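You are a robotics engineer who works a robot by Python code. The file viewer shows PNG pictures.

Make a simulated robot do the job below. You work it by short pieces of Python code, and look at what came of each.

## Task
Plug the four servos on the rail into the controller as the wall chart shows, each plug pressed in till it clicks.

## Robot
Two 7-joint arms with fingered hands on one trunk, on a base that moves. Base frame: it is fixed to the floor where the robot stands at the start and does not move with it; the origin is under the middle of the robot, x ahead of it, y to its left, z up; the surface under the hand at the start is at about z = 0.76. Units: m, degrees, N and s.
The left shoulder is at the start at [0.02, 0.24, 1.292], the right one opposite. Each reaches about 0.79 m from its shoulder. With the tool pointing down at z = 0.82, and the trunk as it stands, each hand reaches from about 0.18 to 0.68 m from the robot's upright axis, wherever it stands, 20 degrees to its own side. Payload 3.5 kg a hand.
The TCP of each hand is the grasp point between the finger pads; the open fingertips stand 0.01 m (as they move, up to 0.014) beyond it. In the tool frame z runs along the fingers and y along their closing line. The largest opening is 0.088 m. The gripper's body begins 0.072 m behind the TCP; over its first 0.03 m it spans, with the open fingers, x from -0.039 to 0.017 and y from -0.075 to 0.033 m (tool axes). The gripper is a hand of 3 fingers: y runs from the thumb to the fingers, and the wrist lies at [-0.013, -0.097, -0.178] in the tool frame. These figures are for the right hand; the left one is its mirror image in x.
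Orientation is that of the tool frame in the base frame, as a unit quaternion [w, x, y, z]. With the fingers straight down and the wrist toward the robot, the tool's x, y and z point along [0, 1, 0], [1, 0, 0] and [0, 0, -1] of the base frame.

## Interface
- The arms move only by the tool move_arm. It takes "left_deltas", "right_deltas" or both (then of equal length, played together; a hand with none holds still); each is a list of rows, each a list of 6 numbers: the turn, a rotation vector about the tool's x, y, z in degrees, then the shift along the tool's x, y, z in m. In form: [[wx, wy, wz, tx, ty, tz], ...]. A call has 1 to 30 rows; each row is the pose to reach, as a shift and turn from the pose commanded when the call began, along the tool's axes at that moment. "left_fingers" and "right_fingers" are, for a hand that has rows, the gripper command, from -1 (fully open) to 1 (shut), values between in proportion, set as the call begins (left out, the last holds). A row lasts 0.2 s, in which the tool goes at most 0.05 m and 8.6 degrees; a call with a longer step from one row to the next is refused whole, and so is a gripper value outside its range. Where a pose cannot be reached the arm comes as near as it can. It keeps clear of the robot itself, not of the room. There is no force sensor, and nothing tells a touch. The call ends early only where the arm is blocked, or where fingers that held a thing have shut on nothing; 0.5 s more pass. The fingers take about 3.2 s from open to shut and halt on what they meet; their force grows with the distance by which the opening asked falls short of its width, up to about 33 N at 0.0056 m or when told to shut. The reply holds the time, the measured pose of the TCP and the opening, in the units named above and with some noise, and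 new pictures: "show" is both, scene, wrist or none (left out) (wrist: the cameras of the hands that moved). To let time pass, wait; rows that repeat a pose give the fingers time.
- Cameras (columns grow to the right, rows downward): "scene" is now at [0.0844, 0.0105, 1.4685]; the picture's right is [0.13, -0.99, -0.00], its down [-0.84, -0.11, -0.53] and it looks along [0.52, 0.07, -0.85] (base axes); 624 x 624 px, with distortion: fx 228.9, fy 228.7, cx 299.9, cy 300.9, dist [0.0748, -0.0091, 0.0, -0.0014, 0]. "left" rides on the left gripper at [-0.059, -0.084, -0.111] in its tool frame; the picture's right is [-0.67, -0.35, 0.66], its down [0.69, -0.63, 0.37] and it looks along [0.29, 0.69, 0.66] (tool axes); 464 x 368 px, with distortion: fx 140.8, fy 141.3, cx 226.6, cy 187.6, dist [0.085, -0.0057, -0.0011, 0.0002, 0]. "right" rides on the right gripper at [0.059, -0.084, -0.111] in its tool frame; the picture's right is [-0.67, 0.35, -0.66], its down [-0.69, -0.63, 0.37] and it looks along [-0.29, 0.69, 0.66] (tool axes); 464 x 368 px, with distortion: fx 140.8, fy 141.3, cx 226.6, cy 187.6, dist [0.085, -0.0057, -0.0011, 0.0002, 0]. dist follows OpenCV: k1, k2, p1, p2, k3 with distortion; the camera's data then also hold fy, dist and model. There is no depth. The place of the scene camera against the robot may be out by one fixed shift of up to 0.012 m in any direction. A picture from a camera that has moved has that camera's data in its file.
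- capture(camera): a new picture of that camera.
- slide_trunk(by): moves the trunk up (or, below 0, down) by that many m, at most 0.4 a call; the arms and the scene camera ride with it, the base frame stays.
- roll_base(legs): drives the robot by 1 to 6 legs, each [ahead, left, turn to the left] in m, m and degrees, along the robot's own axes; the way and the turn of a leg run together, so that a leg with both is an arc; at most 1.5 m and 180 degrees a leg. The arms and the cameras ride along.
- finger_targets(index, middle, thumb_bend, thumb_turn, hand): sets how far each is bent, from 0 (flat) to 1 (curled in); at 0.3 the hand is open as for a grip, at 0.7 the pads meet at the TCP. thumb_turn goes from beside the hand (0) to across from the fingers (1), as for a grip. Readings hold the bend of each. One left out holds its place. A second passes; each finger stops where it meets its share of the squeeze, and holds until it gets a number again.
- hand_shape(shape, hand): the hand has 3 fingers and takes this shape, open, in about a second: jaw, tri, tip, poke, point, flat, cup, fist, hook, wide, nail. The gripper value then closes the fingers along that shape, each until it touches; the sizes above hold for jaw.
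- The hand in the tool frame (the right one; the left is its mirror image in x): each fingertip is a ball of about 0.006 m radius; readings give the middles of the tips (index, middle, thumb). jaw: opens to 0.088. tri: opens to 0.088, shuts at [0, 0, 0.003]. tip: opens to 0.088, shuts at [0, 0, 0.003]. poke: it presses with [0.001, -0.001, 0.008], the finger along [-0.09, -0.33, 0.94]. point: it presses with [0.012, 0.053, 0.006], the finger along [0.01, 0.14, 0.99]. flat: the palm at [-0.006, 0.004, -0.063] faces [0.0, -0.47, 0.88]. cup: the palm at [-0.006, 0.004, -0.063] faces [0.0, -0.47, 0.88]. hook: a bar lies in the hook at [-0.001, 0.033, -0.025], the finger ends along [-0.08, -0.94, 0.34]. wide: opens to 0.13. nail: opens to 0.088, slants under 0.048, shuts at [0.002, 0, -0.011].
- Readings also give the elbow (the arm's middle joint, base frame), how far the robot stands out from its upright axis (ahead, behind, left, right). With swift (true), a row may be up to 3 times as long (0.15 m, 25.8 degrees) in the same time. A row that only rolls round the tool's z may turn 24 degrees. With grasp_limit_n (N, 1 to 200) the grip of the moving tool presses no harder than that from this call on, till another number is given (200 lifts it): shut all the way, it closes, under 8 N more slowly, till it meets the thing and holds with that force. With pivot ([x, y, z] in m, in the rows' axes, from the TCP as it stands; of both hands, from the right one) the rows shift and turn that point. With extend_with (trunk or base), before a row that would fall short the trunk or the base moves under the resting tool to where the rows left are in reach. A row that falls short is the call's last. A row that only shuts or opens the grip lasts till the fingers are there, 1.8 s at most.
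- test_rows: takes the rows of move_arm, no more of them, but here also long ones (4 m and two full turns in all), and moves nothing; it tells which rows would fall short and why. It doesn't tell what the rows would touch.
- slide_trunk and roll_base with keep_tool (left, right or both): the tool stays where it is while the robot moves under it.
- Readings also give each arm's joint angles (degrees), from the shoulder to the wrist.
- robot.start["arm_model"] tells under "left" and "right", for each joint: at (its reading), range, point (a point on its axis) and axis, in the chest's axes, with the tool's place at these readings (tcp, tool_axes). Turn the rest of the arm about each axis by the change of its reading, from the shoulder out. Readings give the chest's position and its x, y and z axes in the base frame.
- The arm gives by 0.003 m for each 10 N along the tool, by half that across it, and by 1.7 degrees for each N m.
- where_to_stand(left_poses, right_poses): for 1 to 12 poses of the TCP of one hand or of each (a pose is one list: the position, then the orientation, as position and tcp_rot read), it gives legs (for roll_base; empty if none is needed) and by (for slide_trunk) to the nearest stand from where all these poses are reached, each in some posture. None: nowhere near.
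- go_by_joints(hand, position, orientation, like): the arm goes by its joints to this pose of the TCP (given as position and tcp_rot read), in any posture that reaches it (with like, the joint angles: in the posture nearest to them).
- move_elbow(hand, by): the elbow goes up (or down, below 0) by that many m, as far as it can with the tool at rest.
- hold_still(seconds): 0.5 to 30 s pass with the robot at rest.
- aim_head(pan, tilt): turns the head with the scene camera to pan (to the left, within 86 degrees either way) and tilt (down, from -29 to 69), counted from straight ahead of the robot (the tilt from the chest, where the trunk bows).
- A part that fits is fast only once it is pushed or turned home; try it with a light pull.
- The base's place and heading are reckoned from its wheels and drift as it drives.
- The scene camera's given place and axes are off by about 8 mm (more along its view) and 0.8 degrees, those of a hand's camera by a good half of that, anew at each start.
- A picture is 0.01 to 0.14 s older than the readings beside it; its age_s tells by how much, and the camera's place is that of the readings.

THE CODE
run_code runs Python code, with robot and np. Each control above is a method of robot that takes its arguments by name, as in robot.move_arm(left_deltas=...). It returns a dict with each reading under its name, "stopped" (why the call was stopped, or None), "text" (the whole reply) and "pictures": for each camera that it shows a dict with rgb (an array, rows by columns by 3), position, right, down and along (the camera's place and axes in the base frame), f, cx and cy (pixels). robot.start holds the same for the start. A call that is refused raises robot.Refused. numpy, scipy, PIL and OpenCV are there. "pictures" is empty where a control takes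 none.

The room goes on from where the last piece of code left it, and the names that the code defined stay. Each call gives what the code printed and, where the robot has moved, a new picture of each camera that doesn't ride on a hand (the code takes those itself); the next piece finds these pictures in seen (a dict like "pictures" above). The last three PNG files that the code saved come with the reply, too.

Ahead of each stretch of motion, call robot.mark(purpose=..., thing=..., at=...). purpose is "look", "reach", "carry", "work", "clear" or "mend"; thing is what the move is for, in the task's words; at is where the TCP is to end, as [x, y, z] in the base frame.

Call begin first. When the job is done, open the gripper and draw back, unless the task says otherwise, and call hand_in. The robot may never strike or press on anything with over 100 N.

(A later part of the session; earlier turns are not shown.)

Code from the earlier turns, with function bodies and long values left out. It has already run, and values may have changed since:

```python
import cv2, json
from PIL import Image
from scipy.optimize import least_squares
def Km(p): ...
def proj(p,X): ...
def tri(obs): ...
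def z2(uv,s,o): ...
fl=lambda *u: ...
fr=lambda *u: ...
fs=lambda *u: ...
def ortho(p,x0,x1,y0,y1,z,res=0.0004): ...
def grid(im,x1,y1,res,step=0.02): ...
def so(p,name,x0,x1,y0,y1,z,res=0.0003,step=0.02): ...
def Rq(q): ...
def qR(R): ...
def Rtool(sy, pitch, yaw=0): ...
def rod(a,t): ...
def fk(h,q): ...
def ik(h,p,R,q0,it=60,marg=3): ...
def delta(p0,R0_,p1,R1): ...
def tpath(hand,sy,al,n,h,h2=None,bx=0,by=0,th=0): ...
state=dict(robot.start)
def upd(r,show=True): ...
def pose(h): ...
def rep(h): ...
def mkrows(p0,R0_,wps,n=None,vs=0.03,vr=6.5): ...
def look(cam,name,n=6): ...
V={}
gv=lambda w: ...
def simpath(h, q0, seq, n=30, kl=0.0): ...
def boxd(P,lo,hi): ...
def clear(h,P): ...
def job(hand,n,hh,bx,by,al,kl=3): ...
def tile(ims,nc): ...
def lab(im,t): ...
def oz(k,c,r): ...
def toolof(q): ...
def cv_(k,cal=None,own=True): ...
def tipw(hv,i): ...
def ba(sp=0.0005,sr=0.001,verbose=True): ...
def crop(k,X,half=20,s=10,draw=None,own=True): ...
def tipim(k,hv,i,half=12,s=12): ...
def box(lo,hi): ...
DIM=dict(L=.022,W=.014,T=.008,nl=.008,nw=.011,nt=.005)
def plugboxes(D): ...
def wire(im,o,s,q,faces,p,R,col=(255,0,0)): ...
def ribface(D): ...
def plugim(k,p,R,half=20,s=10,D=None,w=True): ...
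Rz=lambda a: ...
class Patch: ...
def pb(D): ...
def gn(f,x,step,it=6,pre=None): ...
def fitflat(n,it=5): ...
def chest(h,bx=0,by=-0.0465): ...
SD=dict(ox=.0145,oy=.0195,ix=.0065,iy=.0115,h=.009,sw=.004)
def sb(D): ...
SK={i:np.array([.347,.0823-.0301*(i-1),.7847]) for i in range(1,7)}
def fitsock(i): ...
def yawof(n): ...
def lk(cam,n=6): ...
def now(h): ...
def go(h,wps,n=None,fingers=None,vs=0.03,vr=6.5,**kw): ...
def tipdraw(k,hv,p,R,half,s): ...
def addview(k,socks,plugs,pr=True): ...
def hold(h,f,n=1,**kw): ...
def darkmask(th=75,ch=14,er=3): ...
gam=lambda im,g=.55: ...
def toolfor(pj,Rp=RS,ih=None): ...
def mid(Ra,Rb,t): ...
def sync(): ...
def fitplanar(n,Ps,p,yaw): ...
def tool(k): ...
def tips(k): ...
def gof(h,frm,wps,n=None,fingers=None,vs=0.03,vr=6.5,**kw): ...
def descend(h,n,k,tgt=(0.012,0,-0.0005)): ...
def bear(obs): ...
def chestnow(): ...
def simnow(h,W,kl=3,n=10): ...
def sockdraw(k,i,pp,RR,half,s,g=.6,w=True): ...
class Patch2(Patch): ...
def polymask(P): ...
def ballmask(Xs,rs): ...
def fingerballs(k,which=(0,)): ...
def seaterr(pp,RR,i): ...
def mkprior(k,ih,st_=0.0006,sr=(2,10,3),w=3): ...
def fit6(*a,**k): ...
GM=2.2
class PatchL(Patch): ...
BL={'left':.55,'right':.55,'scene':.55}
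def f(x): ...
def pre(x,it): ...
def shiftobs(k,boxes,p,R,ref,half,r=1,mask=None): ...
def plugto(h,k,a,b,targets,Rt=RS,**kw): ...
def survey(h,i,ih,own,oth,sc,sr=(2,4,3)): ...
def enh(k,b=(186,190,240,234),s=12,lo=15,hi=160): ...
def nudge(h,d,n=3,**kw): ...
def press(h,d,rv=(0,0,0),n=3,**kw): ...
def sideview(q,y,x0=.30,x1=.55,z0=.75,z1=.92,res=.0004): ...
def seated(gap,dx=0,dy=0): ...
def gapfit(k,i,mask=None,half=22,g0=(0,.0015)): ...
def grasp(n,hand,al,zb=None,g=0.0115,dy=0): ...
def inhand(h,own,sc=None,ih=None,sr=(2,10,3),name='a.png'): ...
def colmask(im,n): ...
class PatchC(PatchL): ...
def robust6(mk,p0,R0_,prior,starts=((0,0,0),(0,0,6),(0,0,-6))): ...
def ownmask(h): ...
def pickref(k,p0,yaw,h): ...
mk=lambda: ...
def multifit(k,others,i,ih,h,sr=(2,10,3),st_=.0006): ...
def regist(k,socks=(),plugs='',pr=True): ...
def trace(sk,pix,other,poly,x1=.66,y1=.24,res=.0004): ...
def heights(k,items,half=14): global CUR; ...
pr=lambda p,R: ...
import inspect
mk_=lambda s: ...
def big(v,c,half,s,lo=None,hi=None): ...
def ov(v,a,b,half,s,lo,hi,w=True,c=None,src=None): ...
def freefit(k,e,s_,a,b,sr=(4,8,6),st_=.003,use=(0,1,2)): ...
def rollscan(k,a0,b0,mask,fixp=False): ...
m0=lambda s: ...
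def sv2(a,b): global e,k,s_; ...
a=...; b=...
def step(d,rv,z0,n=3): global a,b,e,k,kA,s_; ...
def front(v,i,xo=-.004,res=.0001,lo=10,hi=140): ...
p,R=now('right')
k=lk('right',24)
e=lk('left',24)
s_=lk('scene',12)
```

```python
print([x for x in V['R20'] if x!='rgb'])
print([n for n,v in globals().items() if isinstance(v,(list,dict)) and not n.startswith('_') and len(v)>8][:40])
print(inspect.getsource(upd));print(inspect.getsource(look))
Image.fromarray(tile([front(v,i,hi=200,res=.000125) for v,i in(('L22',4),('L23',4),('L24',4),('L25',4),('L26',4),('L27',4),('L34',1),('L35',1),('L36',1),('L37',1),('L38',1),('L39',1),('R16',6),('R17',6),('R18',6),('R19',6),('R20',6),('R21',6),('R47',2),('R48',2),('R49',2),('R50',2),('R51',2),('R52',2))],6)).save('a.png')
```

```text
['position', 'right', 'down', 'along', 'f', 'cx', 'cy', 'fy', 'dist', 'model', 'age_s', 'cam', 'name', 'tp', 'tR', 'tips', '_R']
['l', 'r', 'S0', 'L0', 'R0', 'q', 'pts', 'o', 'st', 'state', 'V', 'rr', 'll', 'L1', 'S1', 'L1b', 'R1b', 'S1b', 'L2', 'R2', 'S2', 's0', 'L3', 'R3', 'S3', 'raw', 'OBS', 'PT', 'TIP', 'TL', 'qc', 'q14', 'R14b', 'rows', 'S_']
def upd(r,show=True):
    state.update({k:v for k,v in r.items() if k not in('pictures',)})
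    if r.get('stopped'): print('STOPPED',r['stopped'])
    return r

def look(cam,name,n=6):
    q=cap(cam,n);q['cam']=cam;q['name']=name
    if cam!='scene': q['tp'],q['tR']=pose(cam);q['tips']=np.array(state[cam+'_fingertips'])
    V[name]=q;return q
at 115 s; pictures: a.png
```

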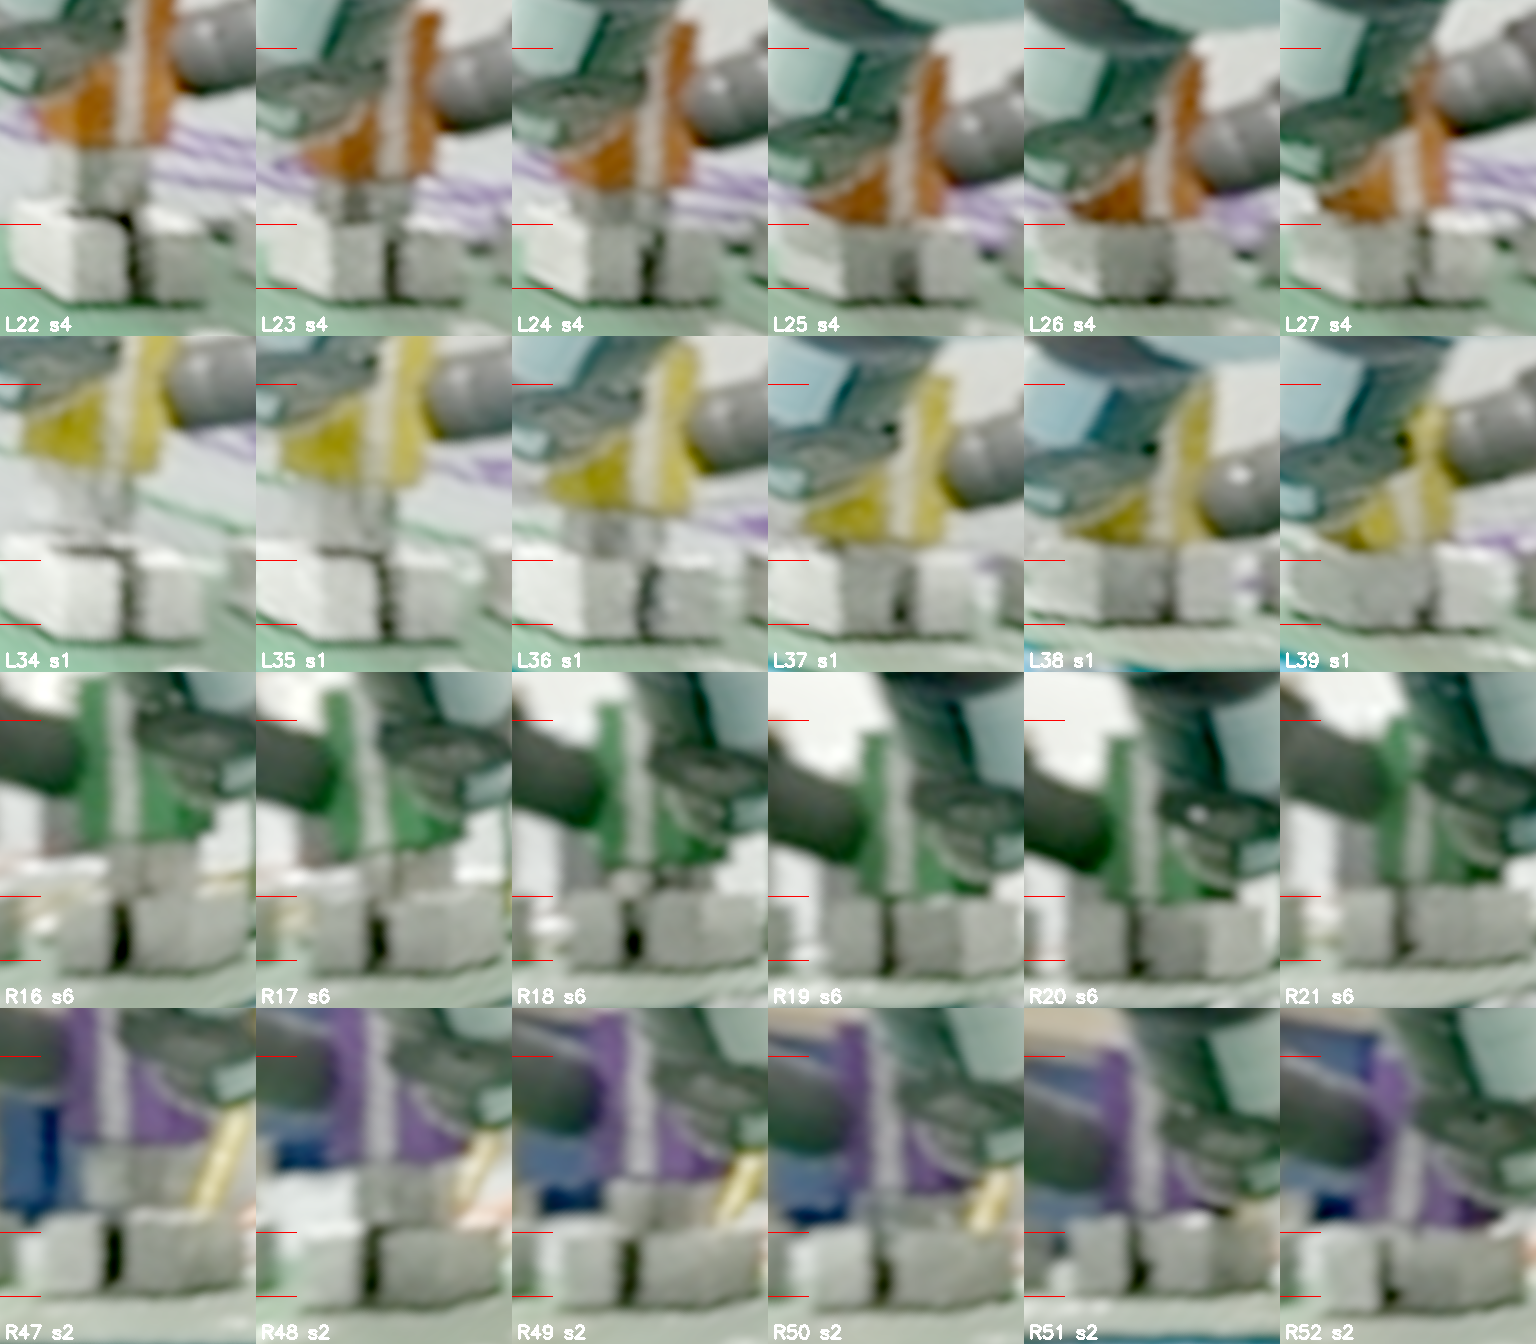

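```python
print(SD,DIM,GM,BL)
from scipy.special import erf
def prof(v,i,pts,z0,z1):
    q=cv_(v);zs=np.arange(z0,z1,.0001);L=(np.maximum(V[v]['rgb'].astype(np.float32),1)/255)**GM
    X=SK[i]+np.array([[[x,y,z] for z in zs] for x,y in pts]);U=proj(q,X.reshape(-1,3)).reshape(len(pts),-1,2).astype(np.float32)
    return zs*1000,cv2.remap(L.astype(np.float32),U[...,0],U[...,1],cv2.INTER_LANCZOS4).mean(0)
def edge(v,i,pts,z0,z1):
    z,P=prof(v,i,pts,z0,z1);d=P[-5:].mean(0)-P[:5].mean(0);y=(P-P[:5].mean(0))@d/(d@d)
    s=least_squares(lambda w:w[0]+w[1]*.5*(1+erf((z-w[2])/w[3]))-y,[0,1,z.mean(),1.]);return s.x[2]
import itertools
items=(('R54','p',2),('R22','g',6),('L28','o',4),('R54','o',4),('R52','o',4),('R54','y',1),('R45','y',1),('L52','p',2),('L52','y',1),('L52','o',4),('R53','p',2),('R52','p',2),('R51','p',2),('R19','g',6),('R20','g',6),('R21','g',6),('L25','o',4),('L26','o',4),('L27','o',4),('L37','y',1),('L38','y',1),('L39','y',1))
for v,n,i in items:
    print(v,n,(cv_(v)['position']-SK[i]).round(3))
```

```text
{'ox': np.float64(0.011808434341517005), 'oy': np.float64(0.016429786494442118), 'ix': np.float64(0.007086152738455129), 'iy': np.float64(0.01176965702031432), 'h': np.float64(0.008875586267709965), 'sw': np.float64(0.0038843370857054096)} {'L': 0.0219, 'W': 0.012, 'T': 0.008, 'nl': 0.0078, 'nw': 0.0101, 'nt': 0.0047, 'rw': 0.0024, 'kh': 0.0015} 2.2 {'left': 0.5, 'right': 0.65, 'scene': 0.5}
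R54 p [-0.162 -0.104  0.023]
R22 g [-0.159 -0.093  0.02 ]
L28 o [-0.158  0.089  0.044]
R54 o [-0.162 -0.044  0.023]
R52 o [-0.127 -0.039  0.011]
R54 y [-0.162 -0.134  0.023]
R45 y [-0.124 -0.129  0.022]
L52 p [-0.164  0.207  0.033]
L52 y [-0.164  0.176  0.033]
L52 o [-0.164  0.267  0.033]
R53 p [-0.128 -0.1    0.005]
R52 p [-0.127 -0.099  0.011]
R51 p [-0.129 -0.099  0.004]
R19 g [-0.134 -0.091 -0.   ]
R20 g [-0.133 -0.09  -0.002]
R21 g [-0.132 -0.091  0.006]
L25 o [-0.129  0.088  0.021]
L26 o [-0.13   0.088  0.02 ]
L27 o [-0.128  0.089  0.029]
L37 y [-0.125  0.096  0.011]
L38 y [-0.126  0.096  0.007]
L39 y [-0.123  0.097  0.016]
at 115 s; pictures: none, as the robot has not moved
```

```python
def meas(v,n,i):
    sgn=-1 if (cv_(v)['position']-SK[i])[1]<0 else 1
    ys=sgn*np.linspace(.003,.0055,4)
    zb=-.009
    for it in range(2): zb=edge(v,i,[(-.0059,y) for y in np.r_[ys*1.25,-ys*1.25]],zb-.003,zb+.003)/1000
    ze=zb+.01
    for it in range(2): ze=edge(v,i,[(-.004,y) for y in ys],ze-.0032,ze+.0032)/1000
    zs=zb+.01
    for it in range(2): zs=edge(v,i,[(x,sgn*.006) for x in(-.003,-.002,-.001,0)],zs-.0032,zs+.0032)/1000
    zt=ze+.0215
    for it in range(2): zt=edge(v,i,[(-.004,-y) for y in ys[:3]],zt-.003,zt+.003)/1000
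    zu=ze+.0215
    for it in range(2): zu=edge(v,i,[(x,sgn*.006) for x in(0,.001,.002)],zu-.003,zu+.003)/1000
    print(v,n,'base %.2f  bottom-base %.2f side %.2f  top-base %.2f side %.2f'%(zb*1e3,(ze-zb)*1e3,(zs-zb)*1e3,(zt-zb)*1e3,(zu-zb)*1e3))
for it_ in items:
    try:meas(*it_)
    except Exception as ex:print(it_,ex)
```

```text
R54 p base -10.96  bottom-base 11.77 side 11.40  top-base 33.50 side 75.00
R22 g base -10.30  bottom-base 10.65 side 10.73  top-base 32.95 side 31.55
L28 o base -8.30  bottom-base 9.25 side 9.47  top-base 32.89 side 29.23
R54 o base -11.76  bottom-base 11.94 side 12.39  top-base 34.13 side 34.58
R52 o base -11.17  bottom-base 11.26 side 12.17  top-base 33.82 side 34.77
R54 y base -8.22  bottom-base 8.46 side 8.58  top-base 31.02 side 31.54
R45 y base -8.55  bottom-base 8.91 side 9.54  top-base 31.55 side 31.42
L52 p base -8.12  bottom-base 9.49 side 9.94  top-base 31.41 side 31.74
L52 y base -8.70  bottom-base 9.13 side 8.82  top-base 32.57 side 31.47
L52 o base -8.23  bottom-base 8.43 side 8.94  top-base 30.99 side 31.23
R53 p base -10.40  bottom-base 10.73 side 10.94  top-base 34.29 side 33.78
R52 p base -10.90  bottom-base 11.16 side 10.53  top-base 36.47 side 30.79
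R51 p base -8.40  bottom-base 10.74 side 10.40  top-base 31.44 side 34.52
R19 g base -10.50  bottom-base 10.68 side 10.26  top-base 31.57 side 32.61
R20 g base -11.00  bottom-base 10.05 side 9.94  top-base 31.59 side 31.99
R21 g base -9.40  bottom-base 10.48 side 10.21  top-base 31.06 side -5.73
L25 o base -10.67  bottom-base 10.25 side 10.47  top-base 36.30 side 34.02
L26 o base -10.45  bottom-base 10.15 side 9.84  top-base 32.07 side 32.85
L27 o base -10.86  bottom-base 10.41 side 9.59  top-base 32.69 side -12.17
L37 y base -10.39  bottom-base 12.30 side 10.43  top-base 102.23 side 12.61
L38 y base -8.68  bottom-base 10.17 side 10.70  top-base 34.35 side 32.44
L39 y base -9.66  bottom-base 11.71 side 10.64  top-base 32.58 side 35.94
at 115 s; pictures: none, as the robot has not moved
```

```python
p,R=now('right');dIn=R[:,2]*.038+np.array([.002,.0003,.004])
robot.mark(purpose='reach',thing='WRIST servo plug',at=(p+dIn).tolist())
r=go('right',[(p+dIn,R)],n=5)
k=lk('right',24);e=lk('left',24);regist(k,(3,5),'');regist(e,(3,5),'');print([(t-SK[2]).round(4) for t in tips(k)]);kB=k;eB=e
Image.fromarray(tile([front('R53',2),front(k,2),front(k,4,hi=200)],3)).save('a.png')
Image.fromarray(tile([ov('L52',a,b,14,20,10,160,0),ov(e,a,b,14,20,10,160,0)],2)).save('b.png')
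```

```text
right 5 rows; at [0.3444 0.0507 0.7995] err mm [ 1.4384  0.9969 -0.5498] deg [0.0922 0.084  0.0332]
right position=[0.3436, 0.0506, 0.8] tcp_rot=[0.512, -0.025, 0.858, 0.044] finger_gap=0.0173 bend=[0.61, 0.93, 0.63, 1.0] fingertips=[[0.0013, 0.0148, 0.0042], [-0.007, -0.0029, -0.04], [-0.0002, -0.0156, 0.0026]] joint angles=[13.5, 13.9, -65.6, 99.8, -23.7, -35.6, -10.2] elbow=[0.0963, -0.3282, 0.9153] chest [-0.0068, -0.0448, 1.2113] t 116.7
R55 reg [-0.2  0.  -0.1  0.6  0.  -0. ] res [ 0.6  0.2 -0.3 -0.1]
L53 reg [ 0.5  0.7 -1.5  0.5  0.3  0.3] res [ 0.5  0.4 -0.1 -0.4]
[array([-0.0017,  0.0134,  0.0128]), array([ 0.0003, -0.017 ,  0.0133])]
at 117 s; pictures: scene, a.png, b.png
```

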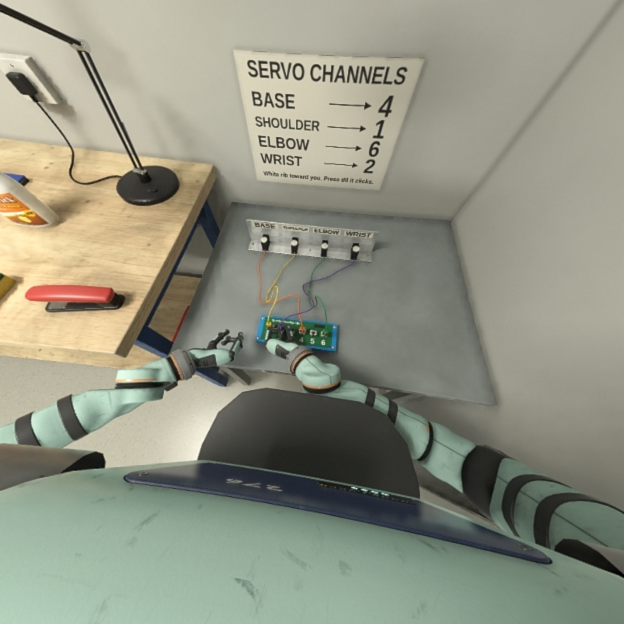

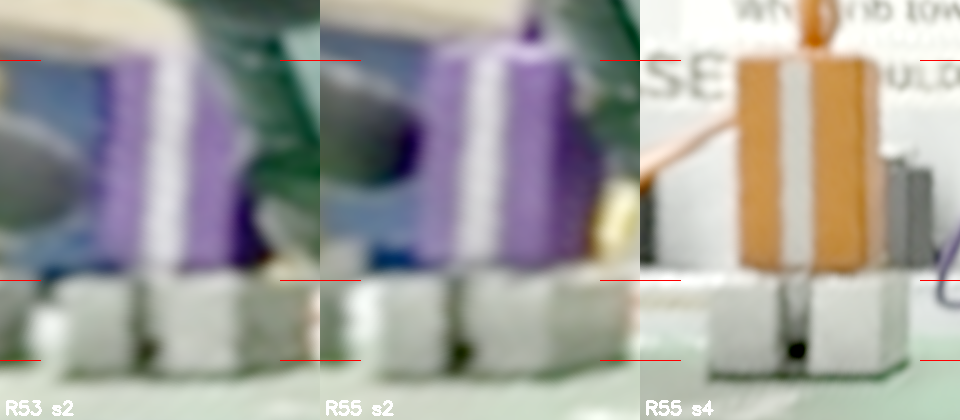

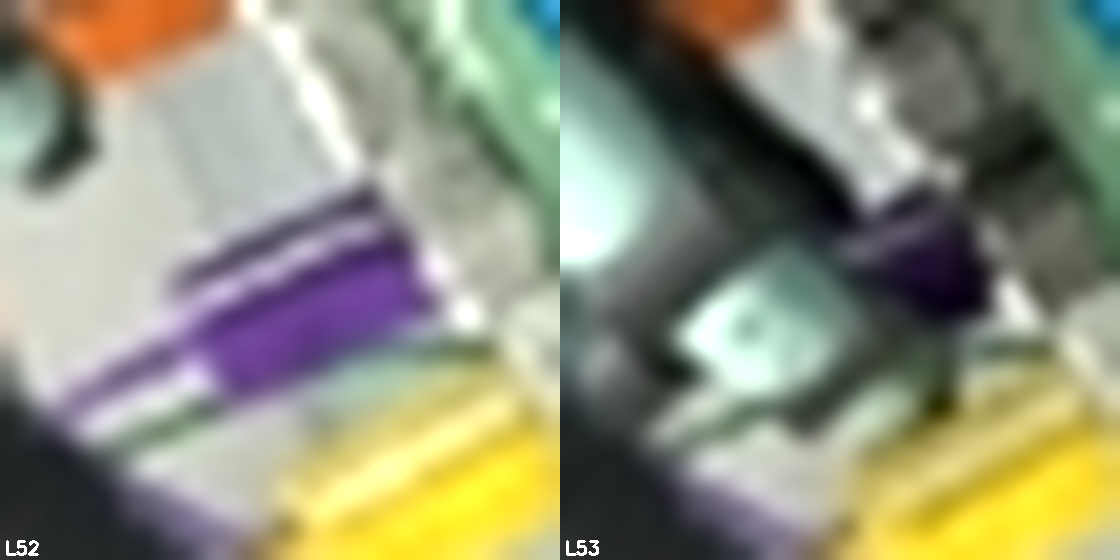

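```python
robot.mark(purpose='work',thing='WRIST servo plug',at=(now('right')[0]+[0,.001,-.006]).tolist())
r=press('right',[0,.001,0],(0,0,0),4,fingers=1.0,grasp_limit_n=21)
kC=lk('right',16);regist(kC,(3,5),'')
if not r['stopped'] and r['right_finger_gap']>.004:
    r=press('right',[0,-.0005,-.011],(0,0,0),4);print(r['stopped'])
k=lk('right',24);e=lk('left',24);regist(k,(3,5),'');regist(e,(3,5),'');print([(t-SK[2]).round(4) for t in tips(k)])
Image.fromarray(tile([front(kB,2),front(kC,2),front(k,2),front(k,4,hi=200)],4)).save('a.png')
Image.fromarray(tile([ov('L50',a,b,14,20,10,160,0),ov(e,a,b,14,20,10,160,0)],2)).save('b.png')
```

```text
right 4 rows; at [0.345  0.05   0.7985] err mm [ 0.6199 -1.6727 -1.0175] deg [-0.0889 -0.063  -0.1356]
right position=[0.3441, 0.0517, 0.7993] tcp_rot=[0.512, -0.025, 0.857, 0.044] finger_gap=0.0071 bend=[0.66, 1.0, 0.67, 1.0] fingertips=[[0.0011, 0.0097, 0.0024], [-0.007, -0.0019, -0.0493], [-0.0003, -0.009, 0.0014]] joint angles=[13.6, 13.8, -65.7, 99.8, -23.6, -35.8, -10.2] elbow=[0.0979, -0.3321, 0.9154] chest [-0.0066, -0.0449, 1.2112] t 118.7
R56 reg [-0.2  1.5  0.9  0.7 -0.2  0.2] res [ 0.7  0.2 -0.3 -0.2]
right 4 rows; at [0.3431 0.0512 0.795 ] err mm [-1.9162  1.7132  7.5833] deg [ 0.4054 -0.2497  0.119 ]
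right position=[0.3427, 0.054, 0.7955] tcp_rot=[0.516, -0.025, 0.855, 0.047] finger_gap=0.007 bend=[0.65, 1.0, 0.67, 1.0] fingertips=[[-0.0006, 0.01, 0.0032], [-0.007, -0.0019, -0.0493], [-0.0051, -0.0086, 0.0019]] joint angles=[12.8, 13.3, -65.2, 98.2, -26.0, -33.6, -9.7] elbow=[0.0951, -0.3278, 0.9171] chest [-0.007, -0.045, 1.2118] t 119.9
None
R57 reg [ 1.   1.2 -0.9  0.2  0.2  0.1] res [ 0.1  0.3 -0.1 -0.2]
L54 reg [ 0.3  0.3 -0.1  0.6  0.   0.1] res [-1.1  2.1  3.  -2.4]
[array([-0.0014,  0.0102,  0.0094]), array([ 0.0013, -0.0084,  0.013 ])]
at 120 s; pictures: scene, a.png, b.png
```

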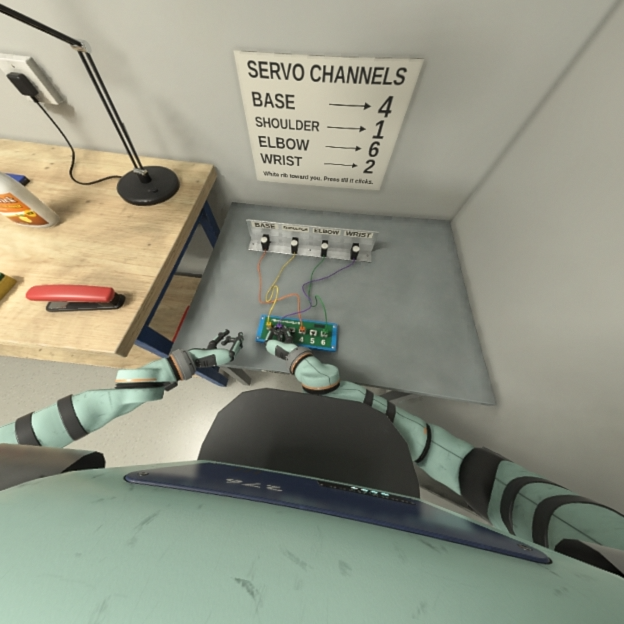

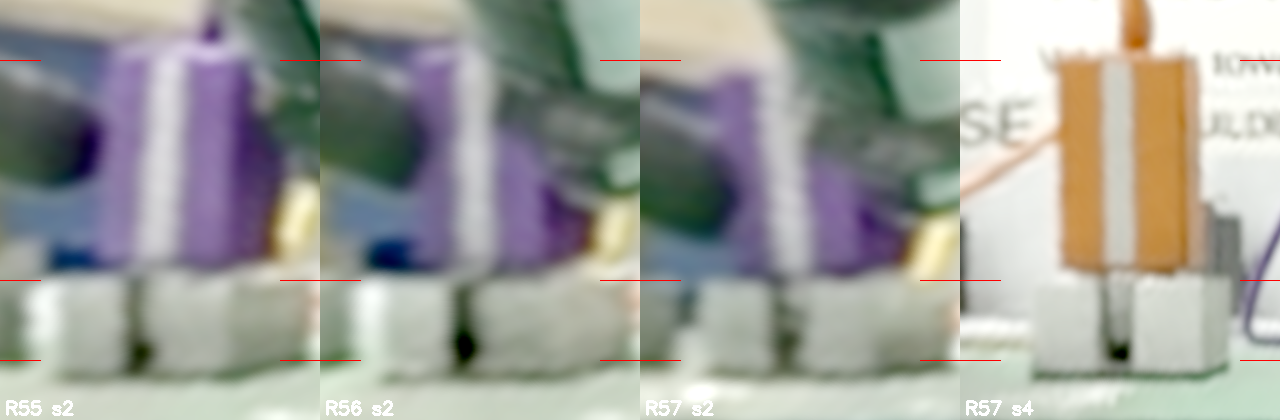

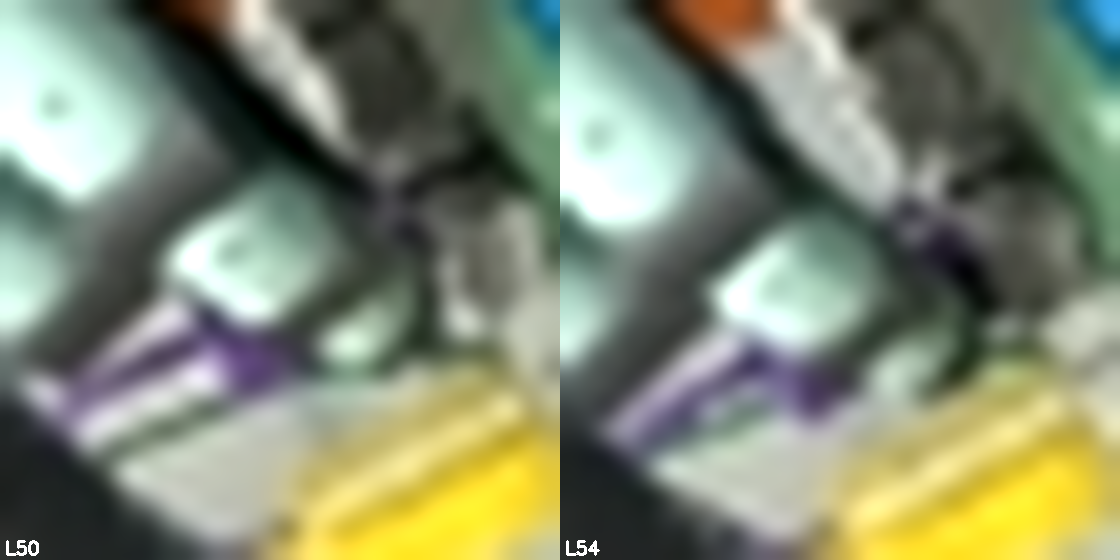

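```python
kD=k
robot.mark(purpose='work',thing='WRIST servo plug',at=(now('right')[0]+[0,0,.007]).tolist())
r=press('right',[0,0,.0155],(0,0,0),4);print(r['stopped'])
k=lk('right',24);regist(k,(3,5),'');print([(t-SK[2]).round(4) for t in tips(k)])
Image.fromarray(tile([front(kC,2),front(kD,2),front(k,2),front(k,4,hi=200)],4)).save('a.png')
```

```text
right 4 rows; at [0.344  0.0493 0.8032] err mm [ 0.9414 -1.8821 -7.3369] deg [-0.559   0.2979 -0.0116]
right position=[0.3443, 0.0504, 0.8016] tcp_rot=[0.511, -0.027, 0.858, 0.044] finger_gap=0.0067 bend=[0.67, 1.0, 0.67, 0.99] fingertips=[[0.0003, 0.0091, 0.003], [-0.007, -0.0019, -0.0493], [0.0046, -0.01, 0.0024]] joint angles=[13.8, 14.0, -65.7, 100.5, -22.5, -36.6, -10.7] elbow=[0.0984, -0.3311, 0.914] chest [-0.0058, -0.0443, 1.2122] t 121.1
None
R58 reg [ 0.9  1.2 -1.1  0.   0.2  0.1] res [-0.1  0.2 -0.  -0.2]
[array([-0.001 ,  0.0075,  0.0165]), array([-0.0019, -0.0116,  0.0121])]
at 121 s; pictures: scene, a.png
```

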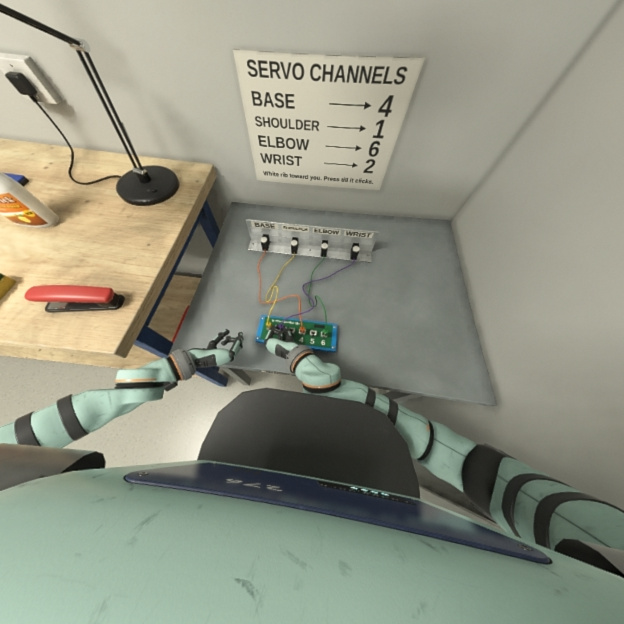

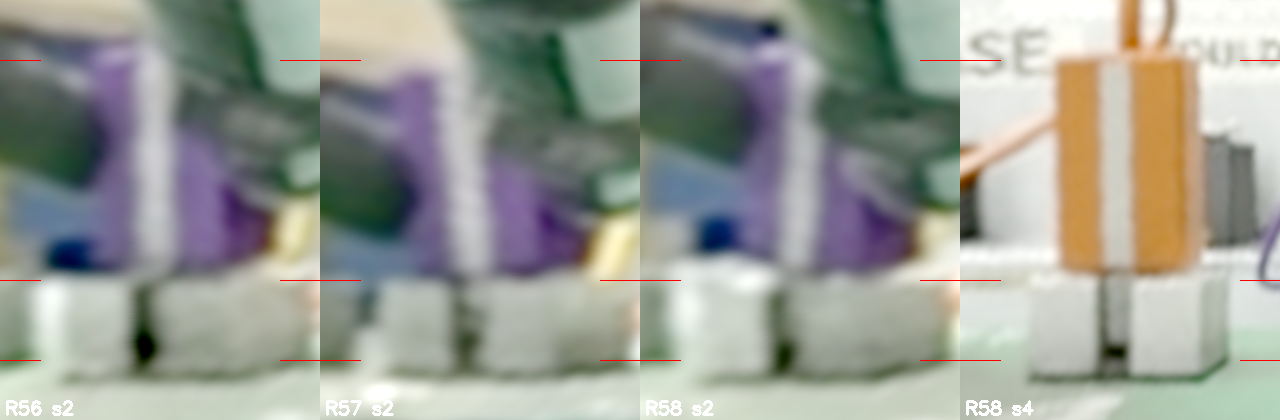

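```python
p,R=now('right');robot.mark(purpose='clear',thing='WRIST servo plug',at=(p+[0,0,-.002]-R[:,2]*.042).tolist())
r=press('right',[0,-.0003,-.0045],(0,0,0),3,fingers=gv(.019))
kE=lk('right',24);regist(kE,(3,5),'');print([(t-SK[2]).round(4) for t in tips(kE)])
if r['right_finger_gap']>.015:
    p,R=now('right');r=go('right',[(p-R[:,2]*.042,R)],n=5)
k=lk('right',24);e=lk('left',24);s_=lk('scene',12);regist(k,(3,5),'');regist(e,(3,5),'')
heights(kB,(('p',2),));heights(kE,(('p',2),('o',4)));heights(k,(('p',2),('y',1),('o',4)));heights(e,(('p',2),('y',1),('o',4),('g',6)));CUR='p'
Image.fromarray(tile([front(kB,2),front(kE,2),front(k,2,hi=200),front(k,1,hi=220)]+[front(e,i,hi=220) for i in(1,2,4,6)],4)).save('a.png')
```

```text
right 3 rows; at [0.3436 0.0495 0.8002] err mm [-0.4061  0.504   1.4961] deg [0.1259 0.0546 0.0057]
right position=[0.3428, 0.0516, 0.7996] tcp_rot=[0.512, -0.026, 0.857, 0.044] finger_gap=0.0203 bend=[0.61, 0.93, 0.61, 1.0] fingertips=[[-0.0002, 0.0163, 0.0037], [-0.0067, -0.0029, -0.0404], [0.0008, -0.0158, 0.0039]] joint angles=[13.3, 14.0, -65.6, 100.1, -23.5, -35.7, -10.5] elbow=[0.0957, -0.3318, 0.9142] chest [-0.007, -0.0459, 1.2117] t 122.8
R59 reg [-0.2  0.6 -0.4  0.9  0.1  0.1] res [ 1.1  0.4 -0.5 -0.3]
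[array([-0.0024,  0.0143,  0.0148]), array([ 0.0002, -0.0176,  0.0122])]
right 5 rows; at [0.3065 0.0466 0.8211] err mm [-0.341   1.396   1.0287] deg [ 0.0992 -0.1447  0.0644]
right position=[0.3055, 0.0474, 0.8198] tcp_rot=[0.512, -0.026, 0.857, 0.044] finger_gap=0.0203 bend=[0.61, 0.93, 0.61, 1.0] fingertips=[[-0.0002, 0.0163, 0.0037], [-0.0067, -0.0029, -0.0404], [0.0008, -0.0158, 0.0039]] joint angles=[8.9, 15.4, -67.8, 108.0, -23.2, -41.1, -12.2] elbow=[0.0695, -0.3395, 0.9139] chest [-0.0074, -0.0459, 1.2117] t 124.1
R60 reg [ 0.1  0.2 -1.3 -0.1  0.3  0. ] res [-0.2  0.   0.  -0.1]
L55 reg [-0.4 -0.2  0.   0.5  0.  -0.5] res [-1.5  1.2  1.9 -9.2]
R55 p junction [ 0.28 -0.35  1.82] rot [ 5.3 -5.1 -0. ]
R59 p junction [ 0.11 -0.2   1.68] rot [ 6.5 -8.5 -1.7]
R59 o junction [-0.08  0.19  2.17] rot [ 0.5 -4.4 -1.5]
R60 p junction [-0.    0.04  1.39] rot [ 3.4 -3.  -0.5]
R60 y junction [-0.46  0.52  1.42] rot [ 4.  -3.6  0.3]
R60 o junction [ 0.01 -0.1   1.17] rot [ 0.1 -8.2 -0.8]
L55 p junction [-1.02 -0.81  3.6 ] rot [ 2.1 -3.2 -0.1]
L55 y junction [-0.49 -0.42  3.16] rot [-5.3 -0.8  0.9]
L55 o junction [-1.17 -0.71  3.26] rot [-1.5 -0.9 -0.1]
L55 g junction [-0.87 -0.42  3.44] rot [-2.5  0.6 -0.4]
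at 124 s; pictures: scene, a.png
```

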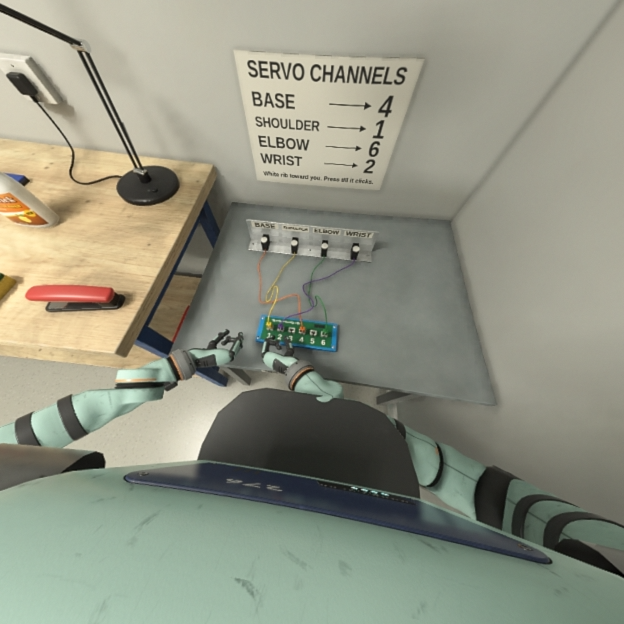

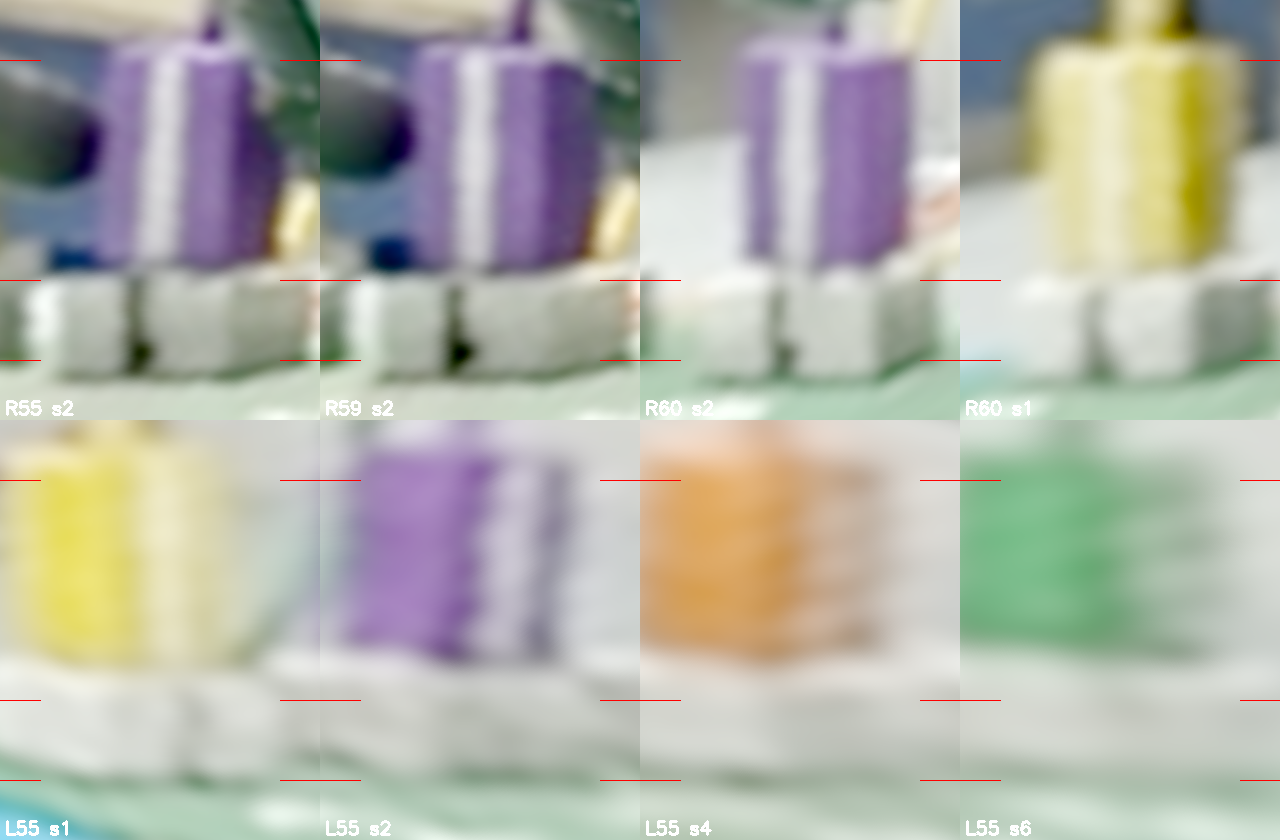

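```python
pr_,Rr=now('right');pl_,Rl=now('left')
Wr=[(pr_+[-.005,-.045,.08],Rr)];Wl=[(pl_+[-.005,0,.07],Rl)]
ok=True
for h,W_ in(('right',Wr),('left',Wl)):
    S_=simnow(h,W_,3);c=[clear(h,x[2]) for x in S_];print(h,state[h+'_elbow'],S_[-1][2][3],np.round(c[0],3),np.round(c[-1],3));ok&=min(x[0] for x in c)>.09
rr_=mkrows(pr_,Rr,Wr,9,.03,6.5);rl_=mkrows(pl_,Rl,Wl,9,.03,6.5)
t=robot.test_rows(right_deltas=rr_,left_deltas=rl_)['text'];print(t[:200],ok)
if ok and 'every row' in t:
    robot.mark(purpose='clear',thing='controller',at=Wr[0][0].tolist())
    r=upd(robot.move_arm(right_deltas=rr_,left_deltas=rl_,right_fingers=-1,left_fingers=-1));rep('right');rep('left')
    k=lk('right',12);e=lk('left',12);s_=lk('scene',12)
    Image.fromarray(np.hstack([cv2.resize(V[v]['rgb'],None,fx=1.7,fy=1.7,interpolation=cv2.INTER_CUBIC) for v in (e,k)])).save('a.png')
    Image.fromarray(cv2.resize(V[s_]['rgb'][40:380,210:440],None,fx=4,fy=4,interpolation=cv2.INTER_CUBIC)).save('b.png')
    Image.fromarray(robot.start['pictures']['scene']['rgb']).save('c.png')
```

```text
right [0.0695, -0.3395, 0.9139] [ 0.0828 -0.3824  0.9277] [0.156 0.17 ] [0.118 0.22 ]
left [-0.0415, 0.4322, 1.0407] [-0.045   0.4579  1.0803] [0.094 0.169] [0.124 0.23 ]
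every row is in reach
left fingertips at the last pose, as now bent (base frame): [[0.301, 0.148, 0.888], [0.267, 0.171, 0.912], [0.303, 0.183, 0.888]]
right fingertips at the last pose, as now bent ( True
right position=[0.2991, 0.001, 0.8998] tcp_rot=[0.512, -0.026, 0.857, 0.044] finger_gap=0.0834 bend=[0.32, 0.93, 0.26, 0.97] fingertips=[[-0.0001, 0.0473, 0.0028], [-0.0068, -0.0031, -0.0389], [0.0002, -0.0502, 0.0006]] joint angles=[10.9, 24.2, -66.3, 129.1, -7.4, -56.2, -16.0] elbow=[0.0818, -0.3851, 0.9279] chest [-0.0073, -0.0461, 1.2119] t 127.0
left position=[0.3001, 0.1644, 0.888] tcp_rot=[0.024, 0.844, -0.03, 0.535] finger_gap=0.0772 bend=[0.31, 0.93, 0.34, 0.98] fingertips=[[-0.0001, 0.0487, 0.002], [0.0072, -0.0047, -0.0398], [0.0003, -0.0492, 0.001]] joint angles=[-22.6, 64.1, -26.7, 134.9, 5.0, -4.8, -41.7] elbow=[-0.0448, 0.4561, 1.0788] chest [-0.0073, -0.0461, 1.2119] t 127.0
at 132 s; pictures: scene, a.png, b.png, c.png
```

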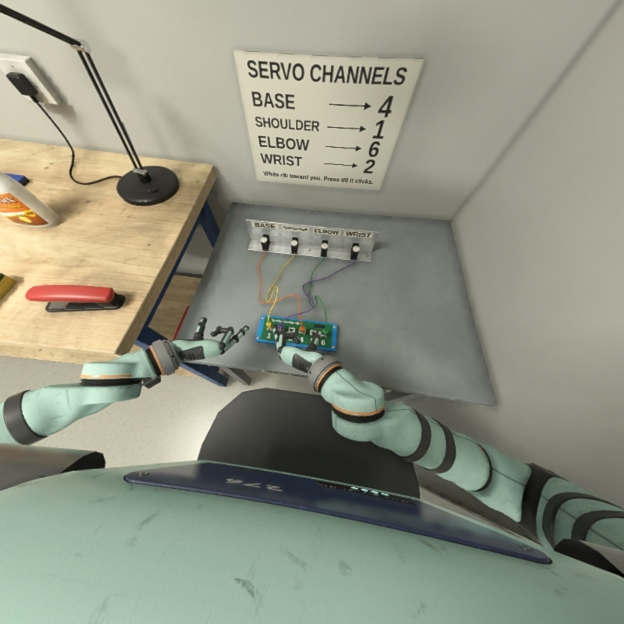

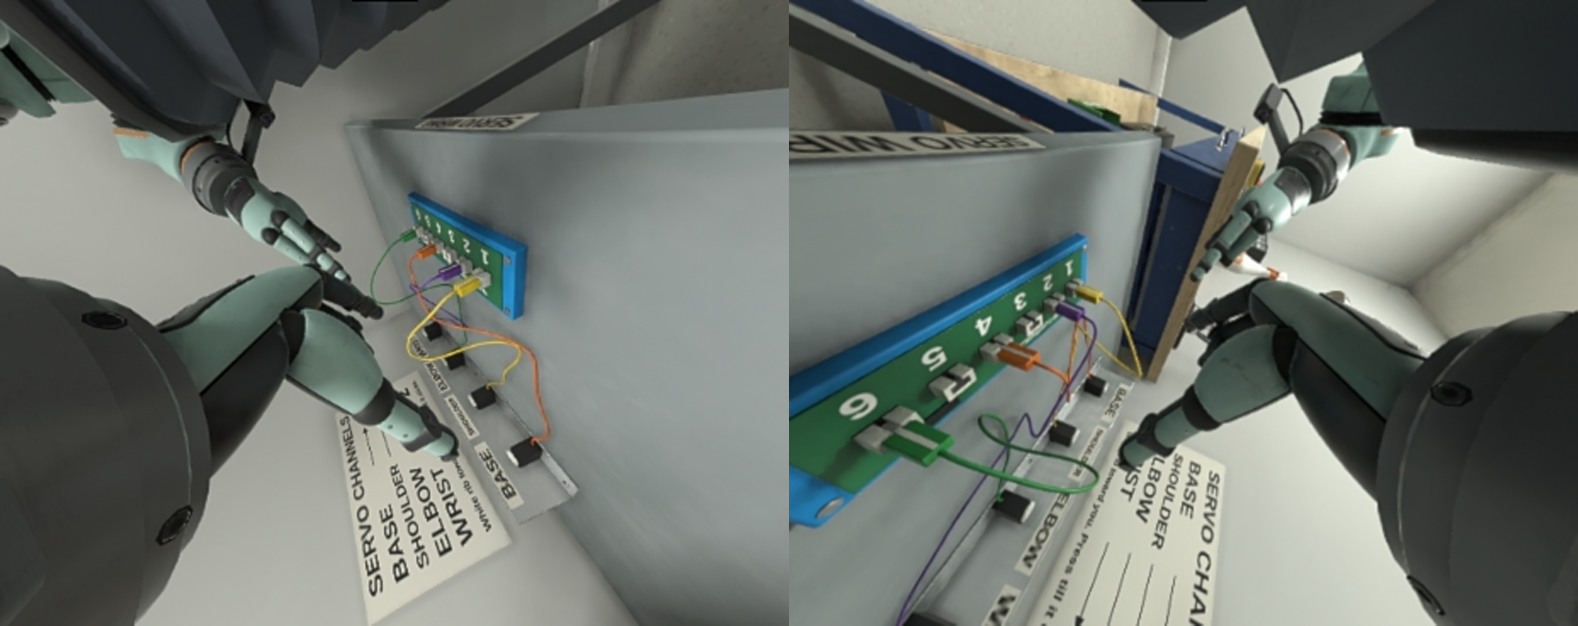

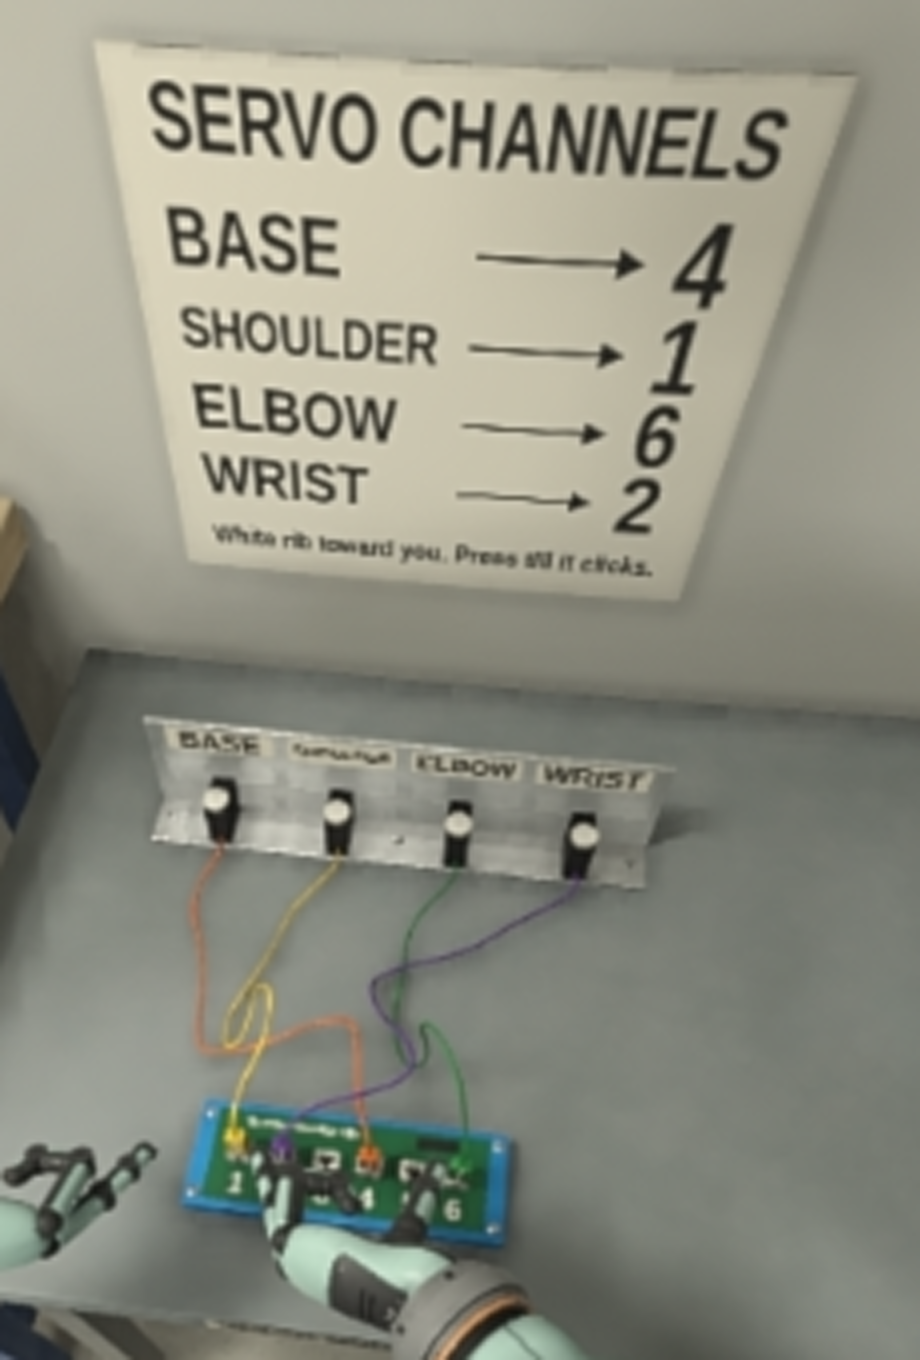

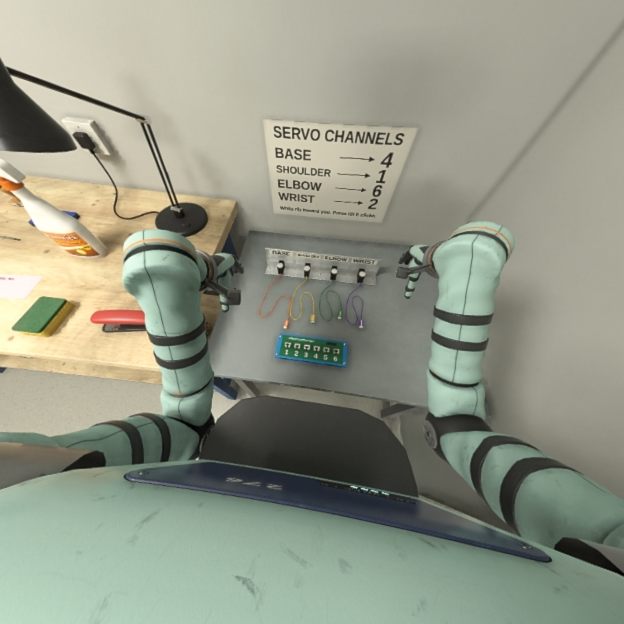

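Request:
hand_in()

```text
Handed in.
```

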